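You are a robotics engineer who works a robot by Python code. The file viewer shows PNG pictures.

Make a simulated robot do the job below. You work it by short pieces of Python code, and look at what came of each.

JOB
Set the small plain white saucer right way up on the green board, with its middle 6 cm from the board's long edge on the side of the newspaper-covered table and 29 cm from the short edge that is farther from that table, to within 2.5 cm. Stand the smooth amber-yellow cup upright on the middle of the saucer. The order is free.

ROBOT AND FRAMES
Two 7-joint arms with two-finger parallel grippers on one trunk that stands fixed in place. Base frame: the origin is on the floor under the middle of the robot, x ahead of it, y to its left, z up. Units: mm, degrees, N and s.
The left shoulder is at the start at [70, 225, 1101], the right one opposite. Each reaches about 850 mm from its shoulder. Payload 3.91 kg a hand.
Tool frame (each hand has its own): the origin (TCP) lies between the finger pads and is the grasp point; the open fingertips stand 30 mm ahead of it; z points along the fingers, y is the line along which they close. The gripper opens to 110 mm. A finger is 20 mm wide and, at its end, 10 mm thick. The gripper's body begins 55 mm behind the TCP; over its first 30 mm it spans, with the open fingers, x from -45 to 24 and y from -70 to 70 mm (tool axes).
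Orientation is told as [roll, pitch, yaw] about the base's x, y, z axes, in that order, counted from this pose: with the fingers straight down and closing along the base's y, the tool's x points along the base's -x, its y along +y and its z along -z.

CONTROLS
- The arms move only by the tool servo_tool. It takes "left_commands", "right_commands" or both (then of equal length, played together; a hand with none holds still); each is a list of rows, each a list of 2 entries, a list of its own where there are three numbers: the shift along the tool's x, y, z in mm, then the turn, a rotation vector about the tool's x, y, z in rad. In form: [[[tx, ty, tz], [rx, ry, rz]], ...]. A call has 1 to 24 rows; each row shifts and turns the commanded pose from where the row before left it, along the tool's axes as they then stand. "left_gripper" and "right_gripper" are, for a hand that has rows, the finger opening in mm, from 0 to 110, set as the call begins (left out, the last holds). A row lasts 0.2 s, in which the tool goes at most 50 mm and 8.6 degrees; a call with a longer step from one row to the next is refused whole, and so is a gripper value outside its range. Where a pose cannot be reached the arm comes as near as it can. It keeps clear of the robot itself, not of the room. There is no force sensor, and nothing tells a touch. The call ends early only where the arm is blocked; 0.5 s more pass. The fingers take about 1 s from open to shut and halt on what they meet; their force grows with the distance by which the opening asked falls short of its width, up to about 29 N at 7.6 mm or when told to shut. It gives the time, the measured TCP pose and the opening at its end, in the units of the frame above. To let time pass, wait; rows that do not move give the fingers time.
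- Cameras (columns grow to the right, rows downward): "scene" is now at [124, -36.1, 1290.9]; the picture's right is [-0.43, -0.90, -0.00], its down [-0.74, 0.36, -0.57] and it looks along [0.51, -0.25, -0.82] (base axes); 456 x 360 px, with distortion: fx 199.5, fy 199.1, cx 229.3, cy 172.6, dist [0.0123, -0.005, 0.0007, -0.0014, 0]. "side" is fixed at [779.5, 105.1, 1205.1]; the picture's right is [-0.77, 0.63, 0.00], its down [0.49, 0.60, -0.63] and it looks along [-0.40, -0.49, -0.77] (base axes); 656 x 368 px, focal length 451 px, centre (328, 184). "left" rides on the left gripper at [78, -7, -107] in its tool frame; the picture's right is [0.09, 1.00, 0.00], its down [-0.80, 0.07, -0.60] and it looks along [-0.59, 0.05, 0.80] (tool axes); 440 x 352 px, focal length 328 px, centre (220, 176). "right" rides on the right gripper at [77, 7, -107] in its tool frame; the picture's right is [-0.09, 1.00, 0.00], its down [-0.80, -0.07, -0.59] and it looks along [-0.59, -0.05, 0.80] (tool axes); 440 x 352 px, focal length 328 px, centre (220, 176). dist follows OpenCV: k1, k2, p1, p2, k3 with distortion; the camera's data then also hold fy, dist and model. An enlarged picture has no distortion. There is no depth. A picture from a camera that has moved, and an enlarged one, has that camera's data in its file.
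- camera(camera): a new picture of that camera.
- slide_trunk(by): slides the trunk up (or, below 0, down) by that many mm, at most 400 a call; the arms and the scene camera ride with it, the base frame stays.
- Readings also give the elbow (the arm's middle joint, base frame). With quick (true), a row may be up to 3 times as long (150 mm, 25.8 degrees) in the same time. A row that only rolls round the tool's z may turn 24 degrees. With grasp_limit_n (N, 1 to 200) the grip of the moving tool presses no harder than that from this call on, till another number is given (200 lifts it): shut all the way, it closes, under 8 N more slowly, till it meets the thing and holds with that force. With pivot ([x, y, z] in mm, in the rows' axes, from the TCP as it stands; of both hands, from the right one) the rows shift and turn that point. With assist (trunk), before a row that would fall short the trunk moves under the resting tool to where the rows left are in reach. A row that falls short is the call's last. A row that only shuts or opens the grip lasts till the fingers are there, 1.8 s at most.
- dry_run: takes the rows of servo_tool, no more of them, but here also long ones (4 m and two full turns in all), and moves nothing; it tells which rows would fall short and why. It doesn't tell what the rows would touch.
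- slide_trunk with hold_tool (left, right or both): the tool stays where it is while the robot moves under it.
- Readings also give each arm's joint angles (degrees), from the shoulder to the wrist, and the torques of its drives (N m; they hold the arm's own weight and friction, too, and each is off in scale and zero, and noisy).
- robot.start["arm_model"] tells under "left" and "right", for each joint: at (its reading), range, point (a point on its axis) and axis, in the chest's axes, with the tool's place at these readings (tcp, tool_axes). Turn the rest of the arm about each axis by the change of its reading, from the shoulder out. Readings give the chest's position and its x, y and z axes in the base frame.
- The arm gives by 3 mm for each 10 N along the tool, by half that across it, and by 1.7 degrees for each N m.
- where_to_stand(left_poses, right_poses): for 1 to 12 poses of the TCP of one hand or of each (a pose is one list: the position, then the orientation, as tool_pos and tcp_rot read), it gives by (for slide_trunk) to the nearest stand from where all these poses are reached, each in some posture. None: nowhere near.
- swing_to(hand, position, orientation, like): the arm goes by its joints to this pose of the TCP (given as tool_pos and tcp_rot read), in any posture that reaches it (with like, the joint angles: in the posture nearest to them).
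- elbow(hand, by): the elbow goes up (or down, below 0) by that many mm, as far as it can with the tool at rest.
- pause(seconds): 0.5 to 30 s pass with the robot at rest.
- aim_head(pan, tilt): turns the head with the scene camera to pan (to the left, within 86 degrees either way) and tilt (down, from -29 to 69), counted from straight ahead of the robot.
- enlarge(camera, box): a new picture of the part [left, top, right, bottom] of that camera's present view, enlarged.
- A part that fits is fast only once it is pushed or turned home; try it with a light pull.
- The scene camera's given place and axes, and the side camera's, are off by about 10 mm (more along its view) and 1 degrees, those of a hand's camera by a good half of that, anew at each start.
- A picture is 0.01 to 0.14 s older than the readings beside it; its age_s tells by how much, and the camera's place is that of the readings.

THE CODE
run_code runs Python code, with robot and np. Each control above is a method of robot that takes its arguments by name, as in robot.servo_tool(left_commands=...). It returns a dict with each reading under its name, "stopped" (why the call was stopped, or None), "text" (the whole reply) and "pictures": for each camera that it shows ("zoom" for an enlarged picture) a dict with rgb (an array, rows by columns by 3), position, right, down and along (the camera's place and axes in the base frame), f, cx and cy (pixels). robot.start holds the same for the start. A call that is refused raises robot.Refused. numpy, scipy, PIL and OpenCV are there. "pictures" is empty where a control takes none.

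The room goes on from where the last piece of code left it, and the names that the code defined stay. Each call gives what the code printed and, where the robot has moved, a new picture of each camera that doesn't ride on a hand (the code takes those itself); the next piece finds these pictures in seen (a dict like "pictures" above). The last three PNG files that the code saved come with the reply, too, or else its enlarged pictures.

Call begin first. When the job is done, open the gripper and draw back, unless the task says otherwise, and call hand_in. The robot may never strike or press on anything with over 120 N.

Request:
begin()

```text
The code runs in /workdir/runs/start0.
time: 0.0
left_tool_pos: [371.0, -54.1, 743.4]
left_tcp_rot: [0.1, 0.1, 0.0]
left_opening: 110.0
left_joint angles: [8.3, -5.7, -44.1, 103.3, 4.3, -113.3, 40.4]
left_joint torques: [8.37, -7.56, 0.64, 8.51, 0.07, 0.0, 0.02]
left_elbow: [122.4, 180.0, 807.2]
right_tool_pos: [272.9, -348.8, 650.1]
right_tcp_rot: [0.1, 0.0, 0.1]
right_opening: 109.9
right_joint angles: [-26.3, 60.3, 1.5, 117.4, -77.7, -36.2, 105.8]
right_joint torques: [3.47, 9.39, 6.1, 3.34, 0.04, -0.07, -0.1]
right_elbow: [20.4, -484.4, 959.7]
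trunk travel left (down, up): [-596.0, 344.0]
chest position: [1.2, -1.4, 1101.6]
chest axes: [[1.0, 0.0002, -0.0011], [-0.0002, 1.0, 0.001], [0.0011, -0.001, 1.0]]
head pan, tilt: [-25.6, 55.2]
at 0 s; pictures: scene, side
```

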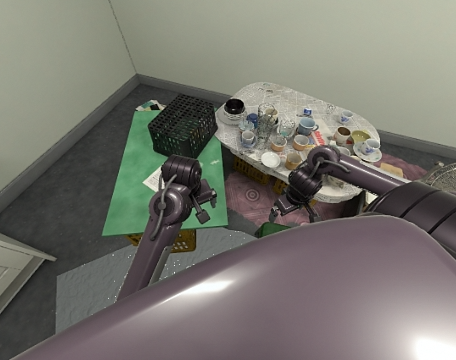

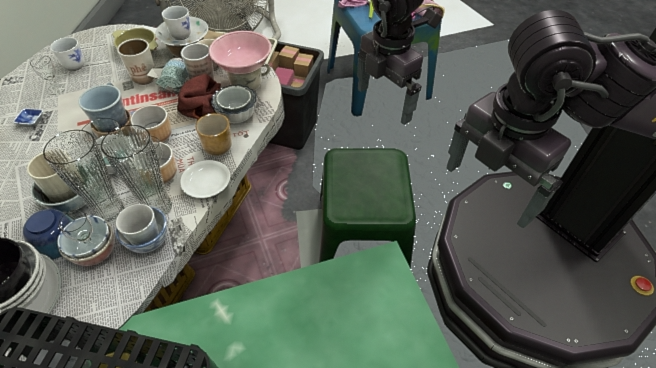

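```python
import os, json
from PIL import Image
print(robot.start.keys())
print(robot.start['arm_model'])
for k,p in robot.start['pictures'].items():
    print(k,{a:b for a,b in p.items() if a!='rgb'})
def save(p,name,scale=1):
    im=Image.fromarray(p['rgb'])
    if scale!=1: im=im.resize((int(im.width*scale),int(im.height*scale)),Image.LANCZOS)
    im.save(name)
r=robot.enlarge(camera='side',box=[130,70,290,230]); z1=r['pictures']['zoom']; save(z1,'z1.png'); print({a:b for a,b in z1.items() if a!='rgb'},z1['rgb'].shape)
r=robot.enlarge(camera='scene',box=[90,70,250,260]); z2=r['pictures']['zoom']; save(z2,'z2.png')
r=robot.enlarge(camera='scene',box=[205,70,395,230]); z3=r['pictures']['zoom']; save(z3,'z3.png')
```

```text
dict_keys(['stopped', 'text', 'time', 'left_tool_pos', 'left_tcp_rot', 'left_opening', 'left_joint angles', 'left_joint torques', 'left_elbow', 'right_tool_pos', 'right_tcp_rot', 'right_opening', 'right_joint angles', 'right_joint torques', 'right_elbow', 'trunk travel left (down, up)', 'chest position', 'chest axes', 'head pan, tilt', 'pictures', 'arm_model'])
{'left': {'at': [8.27, -5.67, -44.09, 103.34, 4.32, -113.27, 40.39], 'range': [[-66.0, 170.0], [-23.0, 147.0], [-147.0, 147.0], [2.0, 144.0], [-84.0, 84.0], [-115.0, 115.0], [-172.0, 172.0]], 'point': [[68.8, 156.1, -1.9], [68.8, 226.1, -2.0], [81.8, 217.1, -90.6], [126.1, 182.3, -293.8], [317.0, -8.2, -199.5], [369.4, -52.8, -169.8], [369.5, -52.9, -224.8]], 'axis': [[0.0, -1.0, 0.001], [0.9894, 0.0001, 0.145], [-0.1443, 0.0999, 0.9845], [-0.6987, -0.7148, -0.0299], [-0.3021, 0.2569, 0.918], [-0.6478, -0.7618, 0.0], [-0.0012, 0.001, 1.0]], 'slides': [False, False, False, False, False, False, False], 'tcp': [369.6, -53.0, -359.8], 'tool_axes': [[-1.0, -0.0002, -0.0012], [-0.0002, 1.0, -0.001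], [0.0012, -0.001, -1.0]]}, 'right': {'at': [-26.32, 60.29, 1.5, 117.35, -77.74, -36.16, 105.82], 'range': [[-66.0, 170.0], [-23.0, 147.0], [-147.0, 147.0], [2.0, 144.0], [-84.0, 84.0], [-115.0, 115.0], [-172.0, 172.0]], 'point': [[68.8, -153.9, -1.6], [68.8, -223.9, -1.5], [49.1, -302.1, -41.4], [21.1, -484.9, -143.0], [283.8, -390.0, -203.5], [271.7, -347.6, -264.2], [271.8, -347.7, -319.2]], 'axis': [[0.0, -1.0, 0.001], [-0.8968, 0.0004, 0.4425], [-0.2193, -0.869, -0.4436], [0.3607, -0.4947, 0.7907], [0.2217, -0.778, -0.5879], [0.9619, 0.2735, 0.0008], [0.0016, -0.0024, -1.0]], 'slides': [False, False, False, False, False, False, False], 'tcp': [272.0, -348.1, -454.2], 'tool_axes': [[-1.0, -0.0009, -0.0016], [-0.0008, 1.0, -0.0024], [0.0016, -0.0024, -1.0]]}}
scene {'position': array([ 124. ,  -36.1, 1290.9]), 'right': array([-4.320e-01, -9.019e-01, -4.000e-04]), 'down': array([-0.7411,  0.3553, -0.5696]), 'along': array([ 0.5139, -0.2458, -0.8219]), 'f': 199.5, 'cx': 229.3, 'cy': 172.6, 'fy': 199.1, 'dist': array([ 0.0123, -0.005 ,  0.0007, -0.0014,  0.    ]), 'model': 'radial', 'age_s': 0.029}
right {'position': array([ 195.7, -341.8,  754.6]), 'right': array([ 0.0875,  0.9961, -0.0013]), 'down': array([ 0.8004, -0.0696,  0.5954]), 'along': array([ 0.593 , -0.0531, -0.8035]), 'f': 328.0, 'cx': 220.0, 'cy': 176.0, 'age_s': 0.045}
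left {'position': array([295.2, -62.5, 851.5]), 'right': array([-0.0883,  0.9961,  0.0029]), 'down': array([0.8023, 0.0694, 0.593 ]), 'along': array([ 0.5905,  0.0546, -0.8052]), 'f': 328.0, 'cx': 220.0, 'cy': 176.0, 'age_s': 0.048}
side {'position': array([ 779.5,  105.1, 1205.1]), 'right': array([-0.7732,  0.6341,  0.    ]), 'down': array([ 0.4908,  0.5984, -0.6333]), 'along': array([-0.4016, -0.4897, -0.7739]), 'f': 450.9, 'cx': 328.0, 'cy': 184.0, 'age_s': 0.055}
{'position': array([ 779.5,  105.1, 1205.1]), 'right': array([-0.7732,  0.6341,  0.    ]), 'down': array([ 0.4908,  0.5984, -0.6333]), 'along': array([-0.4016, -0.4897, -0.7739]), 'f': 1037.1, 'cx': 599.4, 'cy': 262.2, 'age_s': 0.055} (368, 656, 3)
at 0 s; pictures: z1.png, z2.png, z3.png
```

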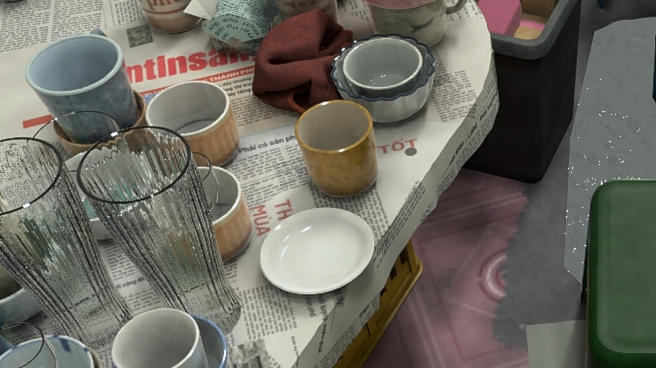

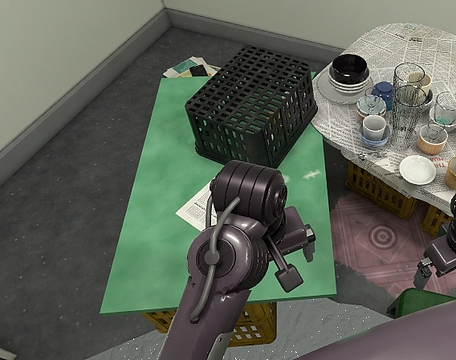

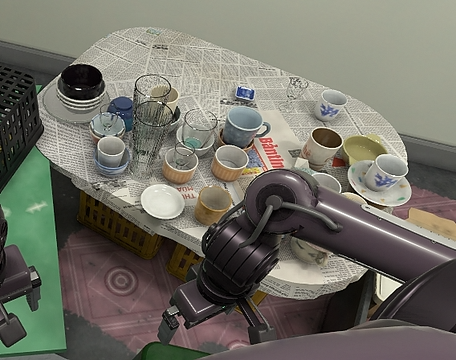

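```python
import cv2
from scipy.spatial.transform import Rotation as Rot
np.set_printoptions(precision=2,suppress=True,linewidth=160)
def ray(p,u,v):
    fy=p.get('fy',p['f'])
    if 'dist' in p and p['dist'] is not None:
        K=np.array([[p['f'],0,p['cx']],[0,fy,p['cy']],[0,0,1.]])
        x,y=cv2.undistortPoints(np.array([[[u,v]]],float),K,np.array(p['dist'],float))[0,0]
    else: x,y=(u-p['cx'])/p['f'],(v-p['cy'])/fy
    d=np.array(p['along'])+x*np.array(p['right'])+y*np.array(p['down'])
    return np.array(p['position'],float),d/np.linalg.norm(d)
def onz(p,u,v,z):
    o,d=ray(p,u,v); return o+d*(z-o[2])/d[2]
def tri(*obs):
    A=np.zeros((3,3));b=np.zeros(3);rs=[]
    for p,u,v in obs:
        o,d=ray(p,u,v);M=np.eye(3)-np.outer(d,d);A+=M;b+=M@o;rs.append((o,M))
    X=np.linalg.solve(A,b)
    return X,np.array([np.linalg.norm(M@(X-o)) for o,M in rs])
def proj(p,X):
    X=np.atleast_2d(np.array(X,float))-p['position']
    x=X@p['right']/(X@p['along']);y=X@p['down']/(X@p['along'])
    if 'dist' in p and p['dist'] is not None:
        k1,k2,p1,p2,k3=p['dist'];r2=x*x+y*y;k=1+k1*r2+k2*r2*r2+k3*r2**3
        x,y=x*k+2*p1*x*y+p2*(r2+2*x*x),y*k+p1*(r2+2*y*y)+2*p2*x*y
    return np.stack([p['cx']+p['f']*x,p['cy']+p.get('fy',p['f'])*y],1)
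print('saucer',tri((z1,317,249),(z3,162,201)))
print('cup rim',tri((z1,333,125),(z3,215,198)))
S=robot.start['pictures']
print('board corner', tri((S['side'],397,241),(z2,336,294)))
print('mark1', tri((S['side'],222,311),(z2,312,177)))
for h in ['left','right']:
    save(S[h],h+'.png',2)
```

```text
saucer (array([ 599.56, -496.62,  508.97]), array([5.68, 5.68]))
cup rim (array([ 528.48, -572.51,  558.53]), array([5.66, 5.66]))
board corner (array([ 392.32, -159.23,  483.77]), array([3.36, 3.36]))
mark1 (array([ 715.93, -243.46,  483.03]), array([7.43, 7.43]))
at 0 s; pictures: left.png, right.png
```

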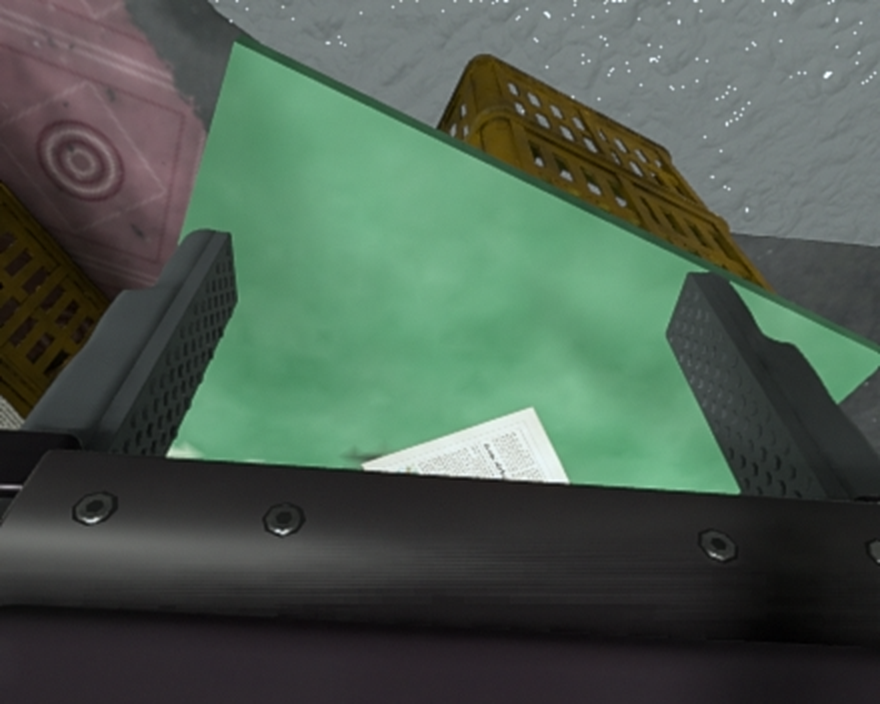

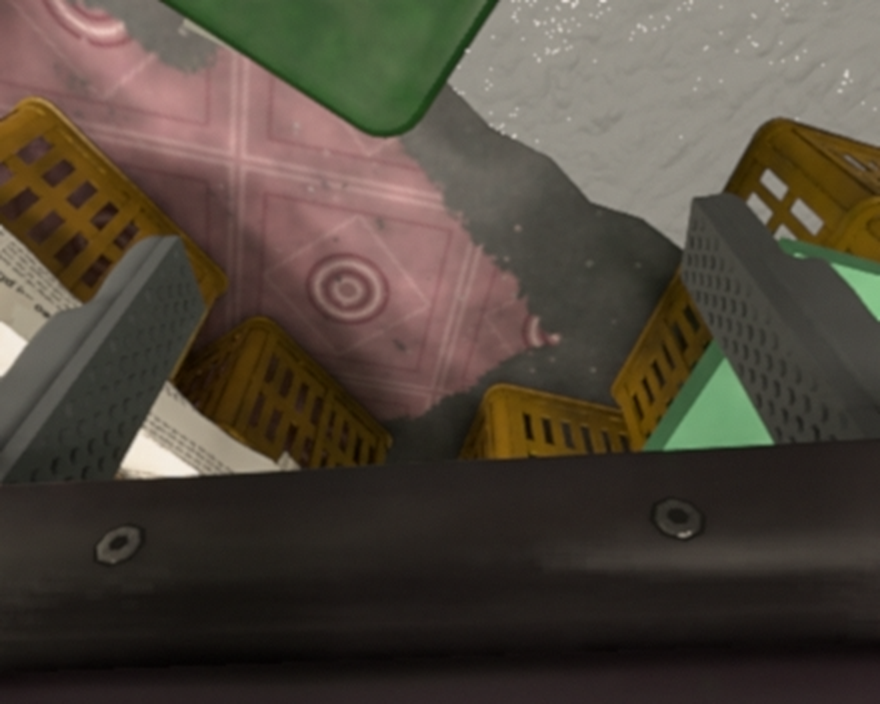

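```python
for n,(u,v) in dict(nearR=(336,294),nearL=(100,312),farL=(160,78),edgeR=(322,138),far=(205,76)).items():
    print(n,onz(z2,u,v,483))
print('left cam',onz(S['left'],117.5,20,483),onz(S['left'],440,177,483),onz(S['left'],90,120,483))
print('side',onz(S['side'],397,241,483),onz(S['side'],120,326,483),onz(S['side'],457,366,483))
for u,v in [(42,90),(40,150),(120,205),(200,250),(290,290),(390,250),(410,170),(350,90),(230,45),(130,28)]:
    print('table',onz(z3,u,v,495))
print('crate',[onz(z2,u,v,483) for u,v in [(193,150),(270,170),(317,112)]])
```

```text
nearR [ 391.51 -156.07  483.  ]
nearL [574.02 316.53 483.  ]
farL [1307.82   54.78  483.  ]
edgeR [ 830.02 -318.59  483.  ]
far [1253.58  -82.1   483.  ]
left cam [ 375.29 -160.6   483.  ] [540.6 269.9 483. ] [ 493.55 -205.44  483.  ]
side [ 392.32 -162.97  483.  ] [ 860.84 -335.4   483.  ] [481.62  58.28 483.  ]
table [1079.76 -410.08  495.  ]
table [ 871.   -313.45  495.  ]
table [ 635.52 -407.15  495.  ]
table [ 458.61 -499.79  495.  ]
table [ 304.16 -605.89  495.  ]
table [ 286.54 -858.8   495.  ]
table [  429.3  -1081.57   495.  ]
table [  712.47 -1175.87   495.  ]
table [ 1027.77 -1008.     495.  ]
table [1237.84 -780.85  495.  ]
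crate [array([945.92,  29.86, 483.  ]), array([ 783.27, -142.51,  483.  ]), array([ 935.39, -348.96,  483.  ])]
at 0 s; pictures: none, as the robot has not moved
```

```python
R0=np.diag([-1.,1,-1])
def RM(rpy): return Rot.from_euler('xyz',rpy,degrees=True).as_matrix()@R0
def RPY(R): return Rot.from_matrix(R@R0).as_euler('xyz',degrees=True)
st={'last':robot.start}
def upd(r):
    st['last']=r; return r
def pose(h):
    r=st['last']; return np.array(r[h+'_tool_pos'],float),RM(r[h+'_tcp_rot'])
def mkrows(p,R,p1,R1,step=30,astep=6,ease=True):
    p1=np.array(p1,float)
    rv=Rot.from_matrix(R.T@R1).as_rotvec()
    n=int(max(1,np.ceil(np.linalg.norm(p1-p)/step),np.ceil(np.degrees(np.linalg.norm(rv))/astep)))
    w=np.ones(n)
    if ease and n>=2: w=np.r_[0.33,0.67,np.ones(n-2),0.67,0.33]
    w=w/w.sum()
    rows=[];Rc=R.copy()
    for a in w:
        rows.append([(Rc.T@((p1-p)*a)).tolist(),(rv*a).tolist()])
        Rc=Rc@Rot.from_rotvec(rv*a).as_matrix()
    return rows
def show(h):
    r=st['last']; print(h,'t',r['time'],'pos',r[h+'_tool_pos'],'rot',r[h+'_tcp_rot'],'open',r[h+'_opening'],'elbow',r[h+'_elbow'],'J',r[h+'_joint angles'],'stop',r['stopped'])
def move(h,p1,rpy=None,step=30,astep=6,grip=None,dry=False,verbose=True,**kw):
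    p,R=pose(h); R1=R if rpy is None else (RM(rpy) if np.ndim(rpy)==1 else rpy)
    rows=mkrows(p,R,p1,R1,step,astep)
    if dry:
        rows=mkrows(p,R,p1,R1,45,8,False)
        print(robot.dry_run(**{h+'_commands':rows})['text']); return
    for i in range(0,len(rows),24):
        a={h+'_commands':rows[i:i+24]}
        if grip is not None: a[h+'_gripper']=grip
        r=upd(robot.servo_tool(**a,**kw))
        if r['stopped']: print('STOP',r['stopped']); break
    if verbose: show(h)
    return r
def grip(h,o,n=1,**kw):
    r=upd(robot.servo_tool(**{h+'_commands':[[[0,0,0],[0,0,0]]]*n,h+'_gripper':o},**kw)); show(h); return r
def cam(c,name=None,scale=2):
    p=robot.camera(camera=c)['pictures'][c]
    if name: save(p,name+'.png',scale)
    return p
def zoom(c,box,name=None,scale=1):
    p=robot.enlarge(camera=c,box=box)['pictures']['zoom']
    if name: save(p,name+'.png',scale)
    return p
print(robot.where_to_stand(right_poses=[[600,-497,515,0,0,-20],[678,-204,505,0,0,-20],[528,-572,530,0,0,-20],[678,-204,700,0,0,-20],[600,-497,720,0,0,-20]])['text'])
move('left',[450,-100,800],[0,0,-20],dry=True)
move('right',[272,-349,760],[0,0,0],dry=True)
```

```text
by: None
left hand would fall short: row 1, 2, 3 (row 1: the arm would meet the robot's body; short by 24.0 mm and 4.0 degrees; another posture of the arm reaches the last pose; with assist the robot looks for a place from which the rows are in reach)
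every row is in reach
at 0 s; pictures: scene, side
```

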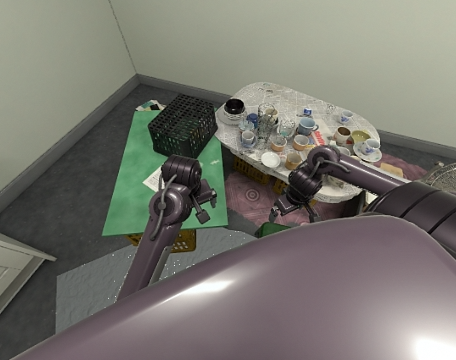

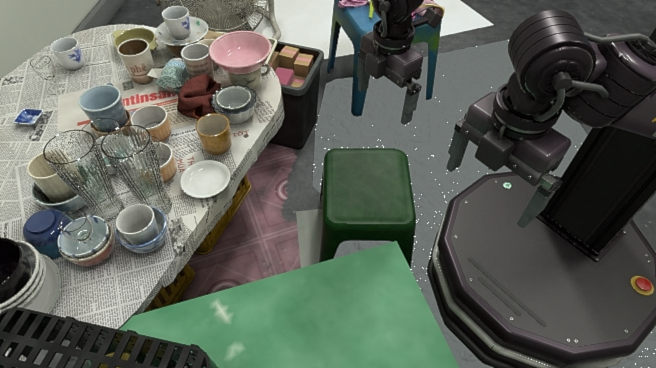

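```python
for P in [[600,-497,515],[678,-204,505],[528,-572,530],[678,-204,620],[600,-497,650],[520,-470,720]]:
    for yaw in [-90,-45,-20,0,30]:
        print(P,yaw,robot.where_to_stand(right_poses=[P+[0,0,yaw]])['text'],end=' | ')
    print()
move('left',[400,150,780],[0,0,0],dry=True)
move('left',[480,-20,743],[0,0,0],dry=True)
```

```text
[600, -497, 515] -90 by: -400.0 | [600, -497, 515] -45 by: -400.0 | [600, -497, 515] -20 by: -400.0 | [600, -497, 515] 0 by: -400.0 | [600, -497, 515] 30 by: -400.0 | 
[678, -204, 505] -90 by: -400.0 | [678, -204, 505] -45 by: -400.0 | [678, -204, 505] -20 by: -400.0 | [678, -204, 505] 0 by: -300.0 | [678, -204, 505] 30 by: -300.0 | 
[528, -572, 530] -90 by: -300.0 | [528, -572, 530] -45 by: -300.0 | [528, -572, 530] -20 by: -300.0 | [528, -572, 530] 0 by: -300.0 | [528, -572, 530] 30 by: -300.0 | 
[678, -204, 620] -90 by: -300.0 | [678, -204, 620] -45 by: -300.0 | [678, -204, 620] -20 by: -200.0 | [678, -204, 620] 0 by: -200.0 | [678, -204, 620] 30 by: -200.0 | 
[600, -497, 650] -90 by: -200.0 | [600, -497, 650] -45 by: -200.0 | [600, -497, 650] -20 by: -200.0 | [600, -497, 650] 0 by: -200.0 | [600, -497, 650] 30 by: -200.0 | 
[520, -470, 720] -90 by: -100.0 | [520, -470, 720] -45 by: -100.0 | [520, -470, 720] -20 by: -100.0 | [520, -470, 720] 0 by: -100.0 | [520, -470, 720] 30 by: -100.0 | 
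left hand would fall short: row 2, 3, 4, 5 (row 2: joint 6 at its end (1 is at the shoulder); short by 41.0 mm and 0.0 degrees; another posture of the arm reaches the last pose; with assist the robot looks for a place from which the rows are in reach)
left hand would fall short: row 2, 3 (row 2: the arm would meet the robot's body; short by 7.0 mm and 0.0 degrees; another posture of the arm reaches the last pose; with assist the robot looks for a place from which the rows are in reach)
at 0 s; pictures: scene, side
```

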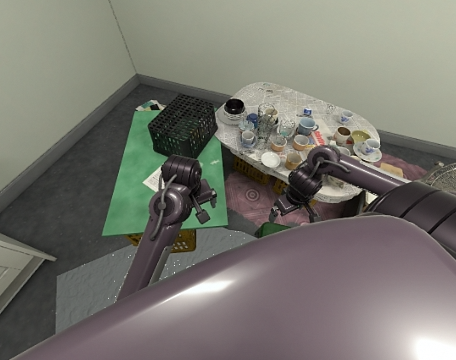

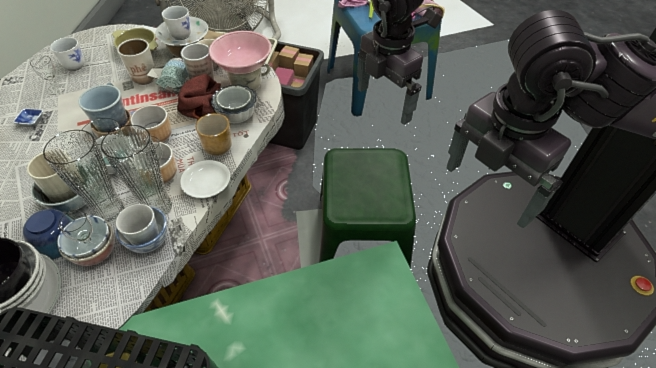

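```python
from scipy.optimize import least_squares
AM=robot.start['arm_model']
def chest():
    r=st['last']; return np.array(r['chest position'],float),np.array(r['chest axes'],float).T
def fk(h,q,cz=None):
    m=AM[h]; c,C=chest()
    if cz is not None: c=np.array([c[0],c[1],cz])
    R=np.eye(3);t=np.zeros(3);pts=[]
    for i in range(7):
        p=np.array(m['point'][i]);a=np.array(m['axis'][i]);a=a/np.linalg.norm(a)
        pts.append(c+C@(R@p+t))
        Ri=Rot.from_rotvec(a*np.radians(q[i]-m['at'][i])).as_matrix()
        t=t+R@(p-Ri@p);R=R@Ri
    return c+C@(R@np.array(m['tcp'])+t), C@R@np.array(m['tool_axes']).T, np.array(pts)
def iks(h,P,rpy,cz,n=40,seed=0):
    rng=np.random.default_rng(seed);lim=np.array(AM[h]['range']);out=[];Rt=RM(rpy)
    def f(q):
        p,R,_=fk(h,q,cz);return np.r_[p-P,300*Rot.from_matrix(R.T@Rt).as_rotvec()]
    for k in range(n):
        s=least_squares(f,rng.uniform(lim[:,0]+1,lim[:,1]-1),bounds=(lim[:,0],lim[:,1]),max_nfev=60)
        if s.cost<0.5:
            out.append((np.min(np.r_[s.x-lim[:,0],lim[:,1]-s.x]),s.x,fk(h,s.x,cz)[2][3]))
    out.sort(key=lambda a:-a[0]);return out
print(fk('right',st['last']['right_joint angles'])[0])
for h,P,rpy,cz in [('left',[450,350,950],[0,-30,0],1101),('right',[600,-497,515],[0,0,-20],780),('right',[678,-204,505],[0,0,-20],780),('right',[500,-450,720],[0,0,-20],780)]:
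    print(h,P)
    for m,q,e in iks(h,np.array(P),rpy,cz,n=14)[:5]: print('  ',round(m),q.round(0),e.round(0))
```

```text
[ 273.17 -348.86  646.99]
left [450, 350, 950]
   6 [ 153.   86. -136.  127.  -78.   -6.  129.] [  98.  523. 1123.]
   1 [149. -22. 132. 130.  50.   3. 171.] [ 228.  128. 1336.]
   1 [  0. 146. -14. 131. -21.   9. 146.] [  87.  396. 1345.]
   0 [163.  -6. 147. 131.  27.   8. 163.] [ 172.  206. 1381.]
right [600, -497, 515]
   1 [  93.   27.  128.   13.   83.   39. -112.] [ 332. -373.  780.]
   0 [ 79.  19.  15.   9.  84. -79. -85.] [ 351. -327.  745.]
right [678, -204, 505]
   0 [  94.   -2. -147.   20.  -69.   54.  140.] [ 370. -203.  783.]
   0 [  94.   -2. -147.   18.  -69.   55.  140.] [ 370. -201.  780.]
   0 [ 83.  -9.  14.   2.  71. -74. -44.] [ 367. -185.  760.]
right [500, -450, 720]
   17 [ 140.   -0.  125.   80.   67.   55. -145.] [ 272. -240. 1001.]
   4 [-28. 143.  16.  76. -78.  49. 123.] [ 202. -401.  983.]
   3 [ 133.   -2.  116.   75.   81.   47. -137.] [ 295. -231.  977.]
   0 [-26. 147.   8.  79. -69.  54. 128.] [ 198. -387.  998.]
   0 [-31. 140.  22.  74. -84.  45. 120.] [ 206. -413.  970.]
at 0 s; pictures: none, as the robot has not moved
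```

```python
for q in [[20,20,0,110,0,-60,0],[10,25,0,120,0,-80,30],[15,20,-10,115,0,-100,30]]:
    p,R,pts=fk('left',q);print(q,p,RPY(R),pts[3],pts[5])
def ik2(h,P,rpy,cz,q0,w=0.15):
    lim=np.array(AM[h]['range']);Rt=RM(rpy);mid=lim.mean(1);half=(lim[:,1]-lim[:,0])/2
    def f(q):
        p,R,_=fk(h,q,cz);return np.r_[p-P,300*Rot.from_matrix(R.T@Rt).as_rotvec(),w*10*((q-mid)/half)**3]
    s=least_squares(f,np.clip(q0,lim[:,0]+.5,lim[:,1]-.5),bounds=(lim[:,0],lim[:,1]),max_nfev=200)
    return s.x,np.linalg.norm(s.fun[:6]),fk(h,s.x,cz)[2]
for cz in [850,800,750,700]:
  for P in [[600,-497,515],[678,-204,505],[678,-204,620],[528,-572,530],[520,-470,700]]:
    q,e,pts=ik2('right',np.array(P),[0,0,-20],cz,np.array([40,40,0,60,-40,-60,30.]))
    print(cz,P,q.round(0),round(e,1),pts[3].round(0))
```

```text
[20, 20, 0, 110, 0, -60, 0] [651.93 333.55 993.84] [ 46.44 -63.68 -36.19] [185.15 327.28 841.76] [ 475.92  291.71 1051.89]
[10, 25, 0, 120, 0, -80, 30] [571.28 344.35 927.86] [  0.69 -55.1   22.41] [136.86 351.45 835.53] [ 428.12  282.82 1036.57]
[15, 20, -10, 115, 0, -100, 30] [545.35 278.42 862.33] [  7.43 -33.63  17.46] [162.24 324.02 831.48] [ 453.2   223.68 1019.21]
850 [600, -497, 515] [ 50.  23.  25.  42. -45. -98.  31.] 0.0 [ 289. -352.  686.]
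850 [678, -204, 505] [ 60.   3.   2.  30. -47. -90.  63.] 0.0 [ 339. -240.  714.]
850 [678, -204, 620] [  58.   -1.   -7.   52.   15. -110.   10.] 0.0 [ 335. -219.  706.]
850 [528, -572, 530] [  37.   25.   28.   62.    2. -105.  -19.] 0.0 [ 246. -359.  645.]
850 [520, -470, 700] [  41.   20.   21.   80.   -0. -115.   -9.] 88.3 [ 268. -333.  649.]
800 [600, -497, 515] [  47.   21.   17.   56.    3. -106.  -10.] 0.0 [ 287. -337.  623.]
800 [678, -204, 505] [  61.    0.    9.   36.  -51. -100.   65.] 0.0 [ 342. -231.  670.]
800 [678, -204, 620] [  62.   -2.   -1.   53.    0. -115.   22.] 1.0 [ 344. -216.  675.]
800 [528, -572, 530] [  61.   33.   44.   29.  -84. -115.   55.] 8.4 [ 289. -402.  693.]
800 [520, -470, 700] [  50.   23.   18.   73.   -0. -115.   -9.] 113.0 [ 292. -346.  635.]
750 [600, -497, 515] [  74.   31.   25.   16.  -84. -106.   68.] 0.1 [ 319. -386.  695.]
750 [678, -204, 505] [  57.   -1.   -7.   51.   16. -109.    9.] 0.0 [ 332. -218.  602.]
750 [678, -204, 620] [  71.   -2.   -1.   45.   -0. -115.   22.] 17.6 [ 360. -215.  669.]
750 [528, -572, 530] [  74.   39.   36.   15.  -84. -115.   58.] 19.3 [ 290. -424.  700.]
750 [520, -470, 700] [ 101.   33.   16.    2.  -61. -115.   48.] 96.6 [ 309. -395.  815.]
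700 [600, -497, 515] [  82.   31.   29.   10.  -84. -115.   69.] 2.7 [ 321. -389.  680.]
700 [678, -204, 505] [  61.   -1.   -6.   53.   12. -114.   12.] 0.0 [ 342. -220.  569.]
700 [678, -204, 620] [  97.   -7.  -22.    3.   67. -115.  -41.] 0.1 [ 363. -179.  750.]
700 [528, -572, 530] [  88.   43.   24.    2.  -84. -113.   60.] 19.7 [ 283. -437.  709.]
700 [520, -470, 700] [ 108.   32.    8.    2.  -43. -115.   33.] 97.7 [ 306. -384.  796.]
at 0 s; pictures: none, as the robot has not moved
```

```python
r=upd(robot.swing_to(hand='left',position=[571,344,928],orientation=[0.7,-55,22.4],like=[10,25,0,120,0,-80,30]));show('left')
move('right',[330,-380,780],[0,0,0],dry=True)
move('right',[450,-440,760],[0,0,-20],dry=True)
```

```text
left t 2.6 pos [570.9, 344.9, 927.2] rot [0.9, -55.0, 22.2] open 110.0 elbow [136.1, 352.2, 835.8] J [9.3, 25.0, -1.1, 120.1, 5.4, -79.5, 25.7] stop None
every row is in reach
every row is in reach
at 3 s; pictures: scene, side
```

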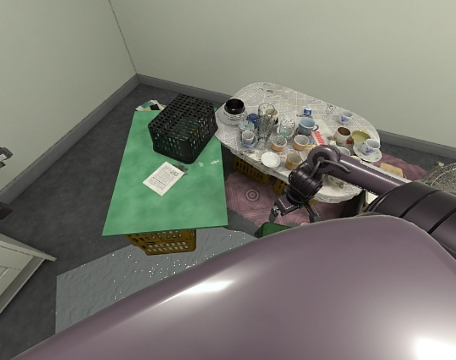

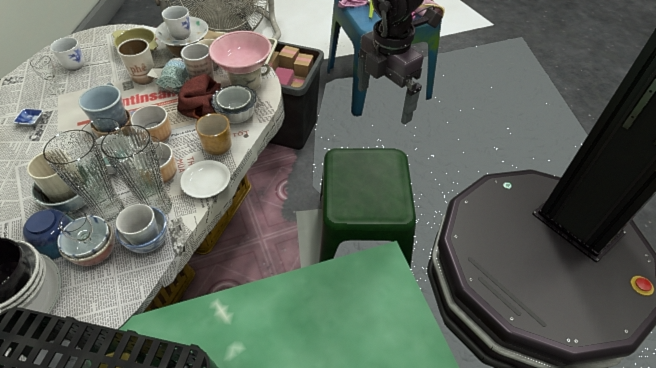

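```python
ref_side=cam('side'); ref_scene=cam('scene')
zb=zoom('scene',[95,90,255,250],'zb',2)
move('right',[330,-380,780],[0,0,0])
move('right',[480,-470,760],[0,0,-20])
a1=cam('right','a1')
```

```text
right t 5.2 pos [327.0, -378.8, 779.2] rot [0.1, 0.1, 0.1] open 109.9 elbow [104.6, -519.7, 1152.8] J [-13.9, 101.2, -5.5, 124.9, -67.8, -2.0, 125.3] stop None
right t 7.2 pos [481.5, -467.5, 758.6] rot [-0.1, -0.5, -20.0] open 109.9 elbow [234.4, -466.9, 1178.0] J [-58.8, 124.6, 23.4, 84.4, -51.2, 20.2, 136.1] stop None
at 7 s; pictures: scene, side, zb.png, a1.png
```

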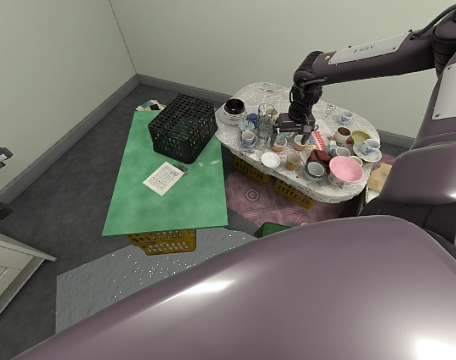

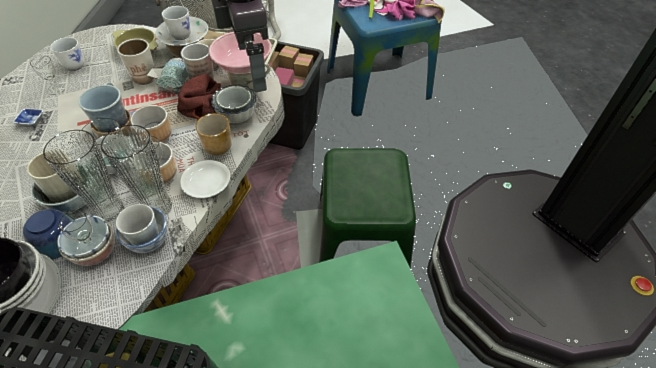

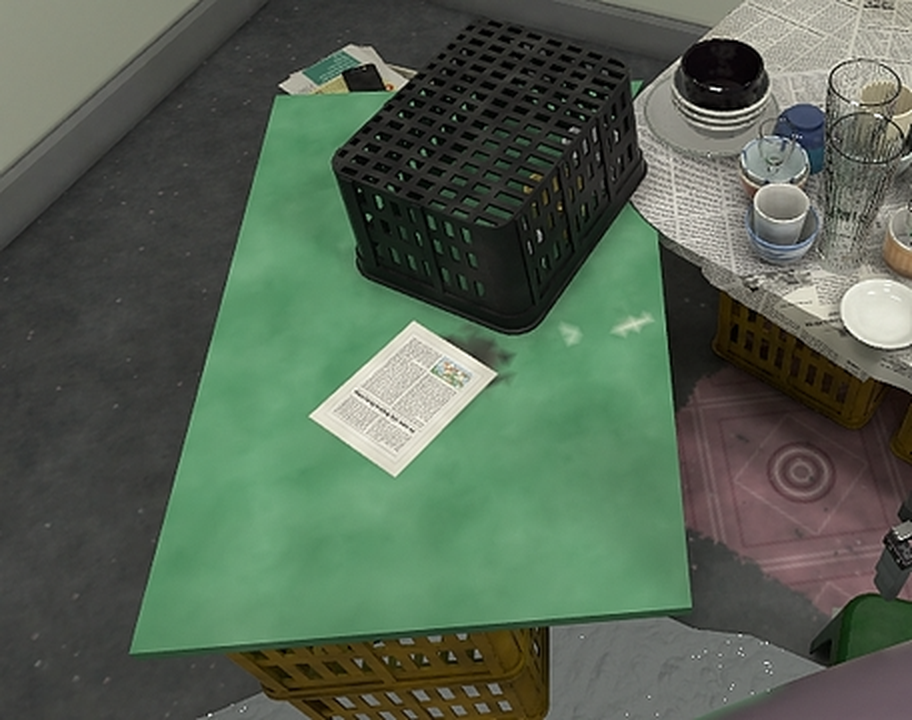

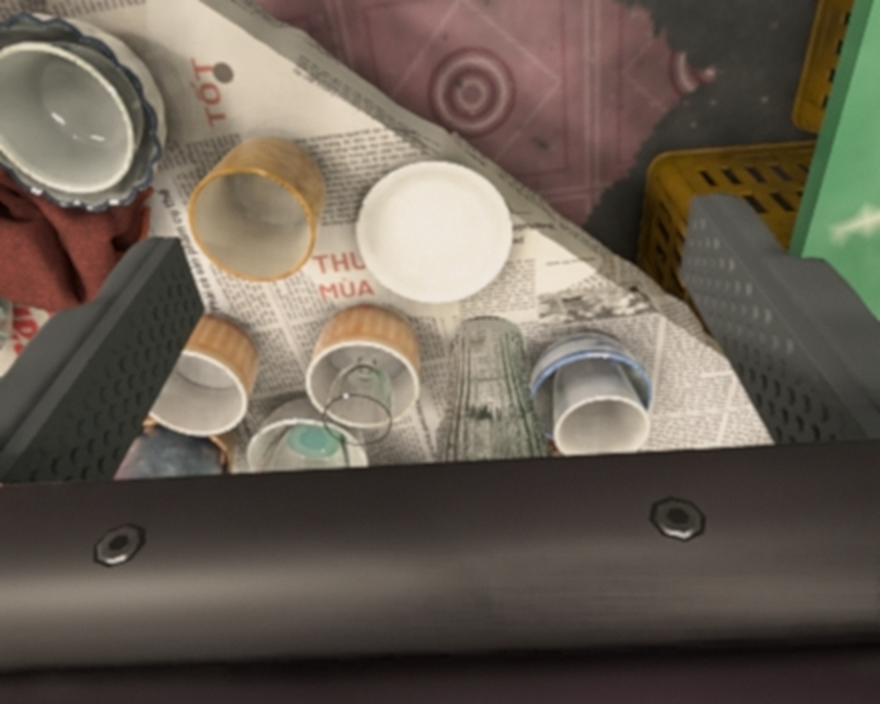

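```python
views=[]
def view(name,X,half=75):
    p=cam('right'); uv=proj(p,X)[0]
    l=int(np.clip(uv[0]-half*1.25,0,440-half*2.5));t=int(np.clip(uv[1]-half,0,352-2*half))
    z=zoom('right',[l,t,int(l+half*2.5),t+2*half],name,2)
    views.append(dict(name=name,full=p,z=z,pose=pose('right')))
    return z
v1=view('v1',[570,-535,510],85)
move('right',[430,-560,740],[0,0,0])
v2=view('v2',[570,-535,510],85)
move('right',[540,-400,740],[0,0,-70],dry=True)
```

```text
right t 8.7 pos [429.3, -564.5, 743.0] rot [0.3, 0.1, 0.0] open 109.9 elbow [199.2, -490.9, 1171.1] J [-53.5, 117.7, 10.2, 78.5, -46.5, 24.5, 104.2] stop None
right hand would fall short: row 7, 8, 9 (row 7: joint 1, 7 at its end (1 is at the shoulder); short by 9.0 mm and 3.0 degrees; another posture of the arm reaches the last pose; with assist the robot looks for a place from which the rows are in reach)
at 9 s; pictures: scene, side, v1.png, v2.png
```

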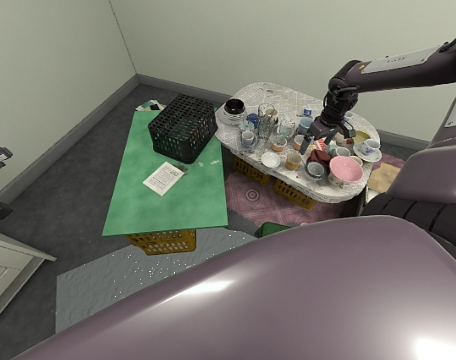

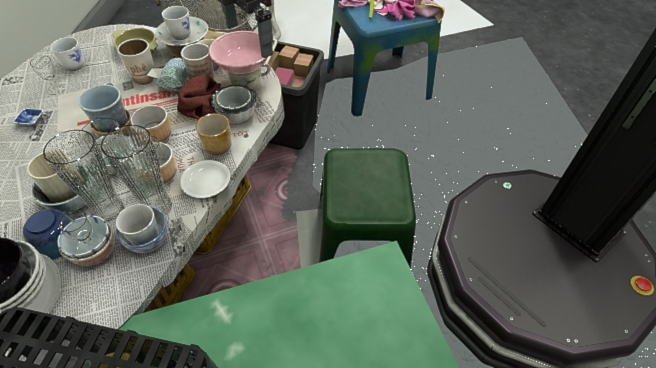

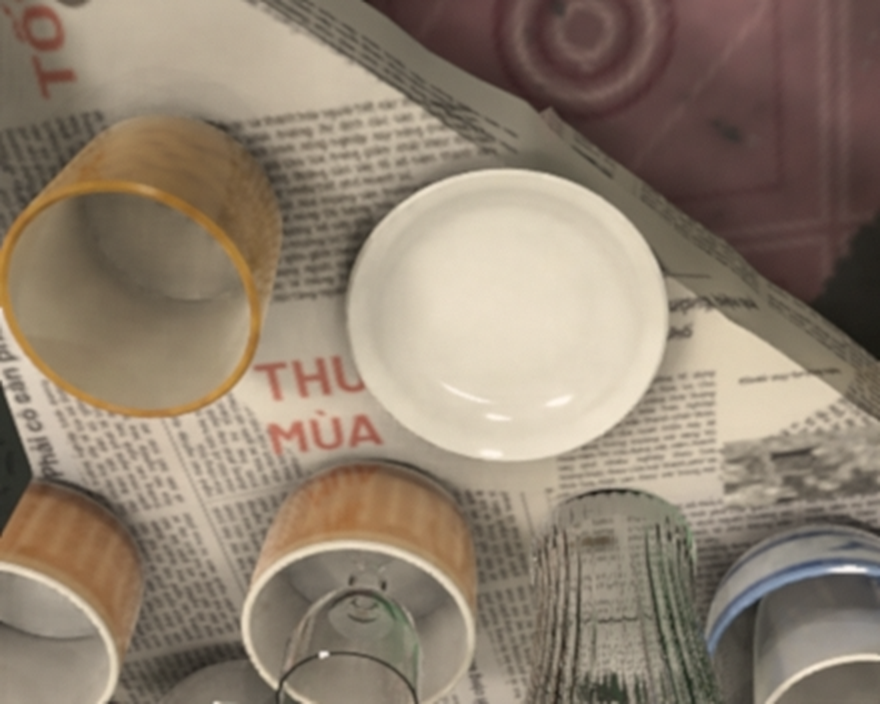

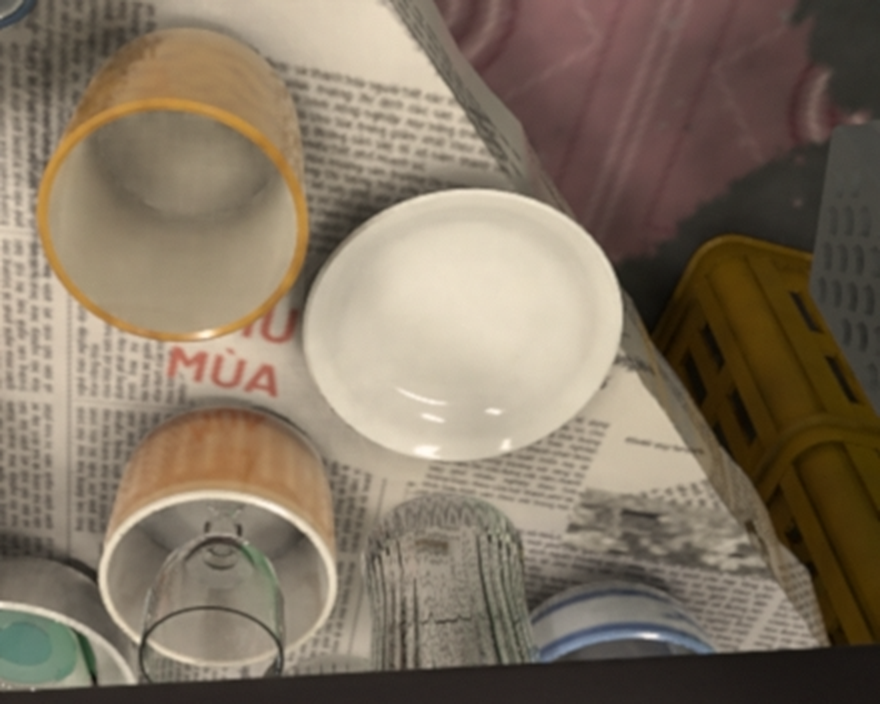

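```python
upd(robot.pause(seconds=0.5));show('right')
move('right',[500,-380,740],[0,0,-35],dry=True)
move('right',[500,-380,740],[0,0,-35])
upd(robot.pause(seconds=0.5));show('right')
v3=view('v3',[570,-535,510],85)
save(views[-1]['full'],'v3f.png',2)
```

```text
right t 9.2 pos [429.3, -564.3, 743.1] rot [0.3, 0.2, -0.1] open 109.9 elbow [199.2, -490.9, 1171.1] J [-53.5, 117.7, 10.3, 78.5, -46.5, 24.4, 104.4] stop None
every row is in reach
right t 11.4 pos [501.2, -379.4, 737.1] rot [-0.2, -0.2, -35.2] open 109.9 elbow [267.8, -438.7, 1172.4] J [-65.9, 132.9, 30.4, 88.2, -48.8, 17.1, 164.1] stop None
right t 11.9 pos [501.3, -379.6, 737.1] rot [0.0, -0.2, -35.1] open 109.9 elbow [267.8, -438.7, 1172.4] J [-65.9, 132.9, 30.4, 88.2, -48.8, 17.1, 164.0] stop None
at 12 s; pictures: scene, side, v3.png, v3f.png
```

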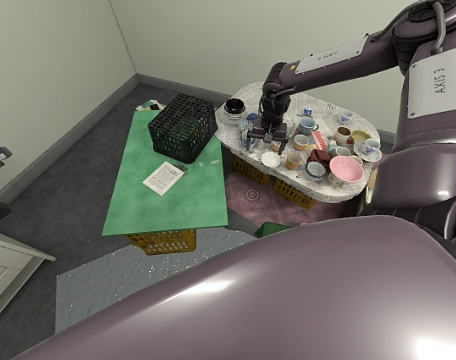

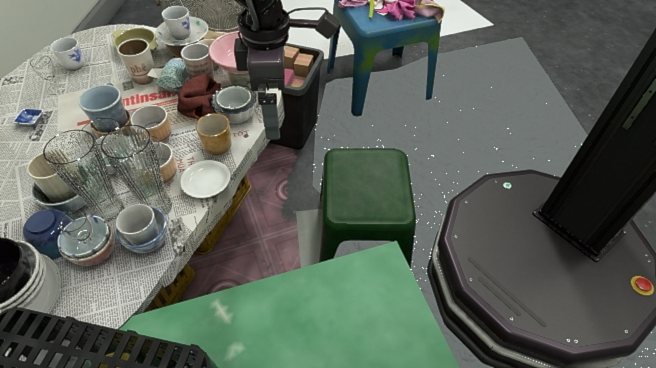

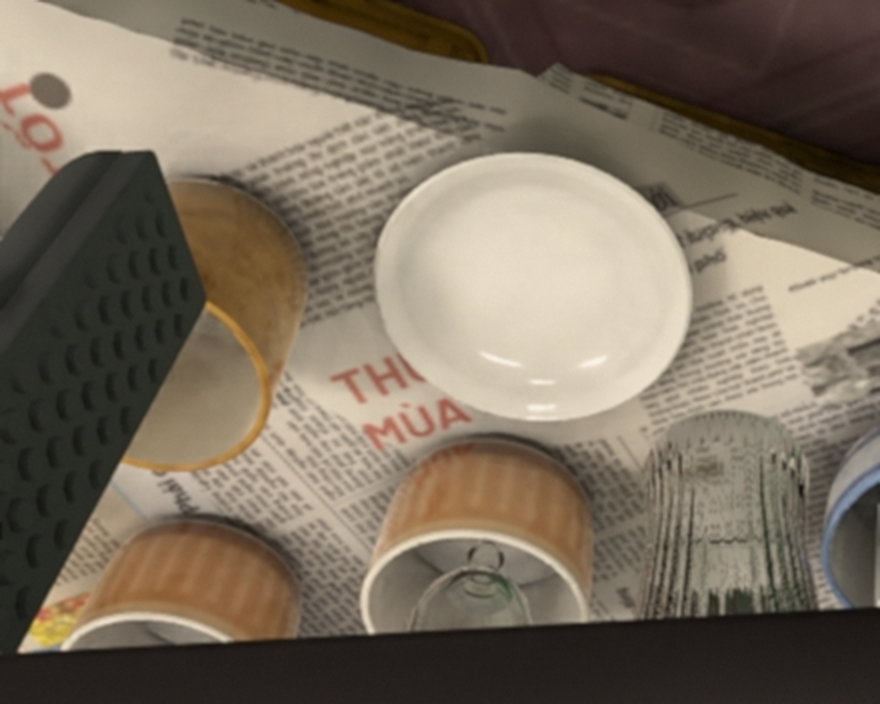

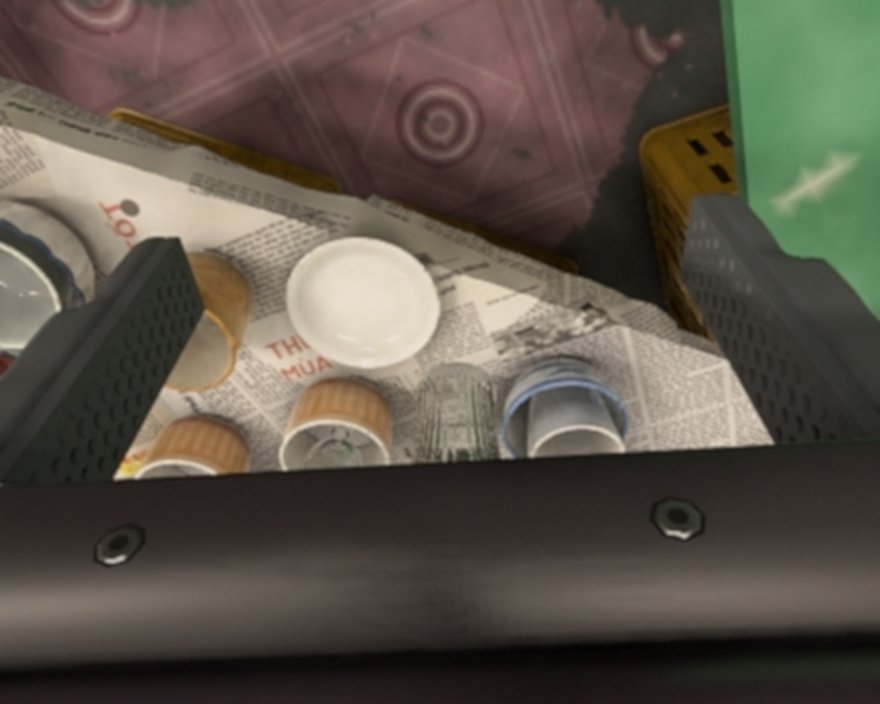

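```python
from scipy.ndimage import map_coordinates, gaussian_filter
def fitcircle(obs,x0,fixz=None):
    def f(x):
        z=x[2] if fixz is None else fixz
        return np.array([np.linalg.norm(onz(p,u,v,z)[:2]-x[:2])-x[3] for p,pts in obs for u,v in pts])
    s=least_squares(f,x0,loss='soft_l1',f_scale=0.7)
    if fixz is not None: s.x[2]=fixz
    return s.x,np.sqrt(np.mean(s.fun**2))
def circ(x,n=72):
    a=np.linspace(0,2*np.pi,n,endpoint=False); return np.c_[x[0]+x[3]*np.cos(a),x[1]+x[3]*np.sin(a),np.full(n,x[2])]
def draw(p,sets,name,scale=2):
    im=cv2.resize(p['rgb'],None,fx=scale,fy=scale,interpolation=cv2.INTER_CUBIC).copy()
    cols=[(255,0,0),(0,0,255),(0,200,0),(255,0,255),(0,200,200),(255,255,0)]
    for i,X in enumerate(sets):
        for u,v in proj(p,X)*scale:
            if abs(u)<5000 and abs(v)<5000: cv2.circle(im,(int(round(u)),int(round(v))),1,cols[i%6],-1)
    Image.fromarray(im).save(name+'.png')
H=lambda L:[(u/2,v/2) for u,v in L]
so=[(v1,H([(346,312),(669,315),(510,168),(505,461),(392,207),(622,213),(622,417),(392,417)])),
    (v2,H([(304,330),(622,315),(470,188),(450,460),(355,230),(580,226),(575,415),(345,417)])),
    (v3,H([(375,275),(691,300),(520,152),(545,420),(418,185),(643,198),(650,384),(425,375)]))]
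sx,e=fitcircle(so,[600,-497,510,49]);print('saucer',sx,e)
for o in so: print(fitcircle([o],sx,sx[2]))
co=[(v1,H([(0,285),(110,181),(262,310),(150,417),(215,218),(45,375),(230,385)])),
    (v2,H([(38,220),(165,99),(308,220),(180,340),(265,133),(80,305),(270,305),(75,135)])),
    (v3,H([(272,395),(190,472),(240,325),(130,463),(250,447)]))]
cx_,e=fitcircle(co,[528,-572,558,35]);print('cup',cx_,e)
print('U-grave',tri((v1,330/2,407/2),(v2,232/2,345/2),(v3,422/2,392/2)))
print('M',tri((v1,272/2,452/2),(v2,167/2,380/2),(v3,377/2,452/2)))
print('dot',tri((a1,222/2,73/2),(v3,50/2,91/2),(z1,411,151)),tri((a1,222/2,73/2),(v3,50/2,91/2)))
draw(v1,[circ(sx),circ(cx_)],'d1');draw(v2,[circ(sx),circ(cx_)],'d2');draw(z1,[circ(sx),circ(cx_)],'d3')
```

```text
saucer [ 591.34 -524.56  462.56   52.5 ] 0.6193100438747443
(array([ 591.26, -524.56,  462.56,   52.74]), np.float64(0.3092607871600694))
(array([ 592.23, -524.89,  462.56,   52.6 ]), np.float64(0.47748366785602264))
(array([ 590.8 , -524.23,  462.56,   52.24]), np.float64(0.3774309895546201))
cup [ 517.95 -606.71  513.54   36.36] 0.8145767824686334
U-grave (array([ 609.29, -605.51,  428.81]), array([0.18, 1.09, 1.08]))
M (array([ 610.33, -627.92,  445.65]), array([1.32, 1.92, 0.72]))
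dot (array([ 446.34, -593.33,  459.07]), array([2.25, 5.56, 7.05])) (array([ 445.72, -599.96,  439.67]), array([0.19, 0.19]))
at 12 s; pictures: d1.png, d2.png, d3.png
```

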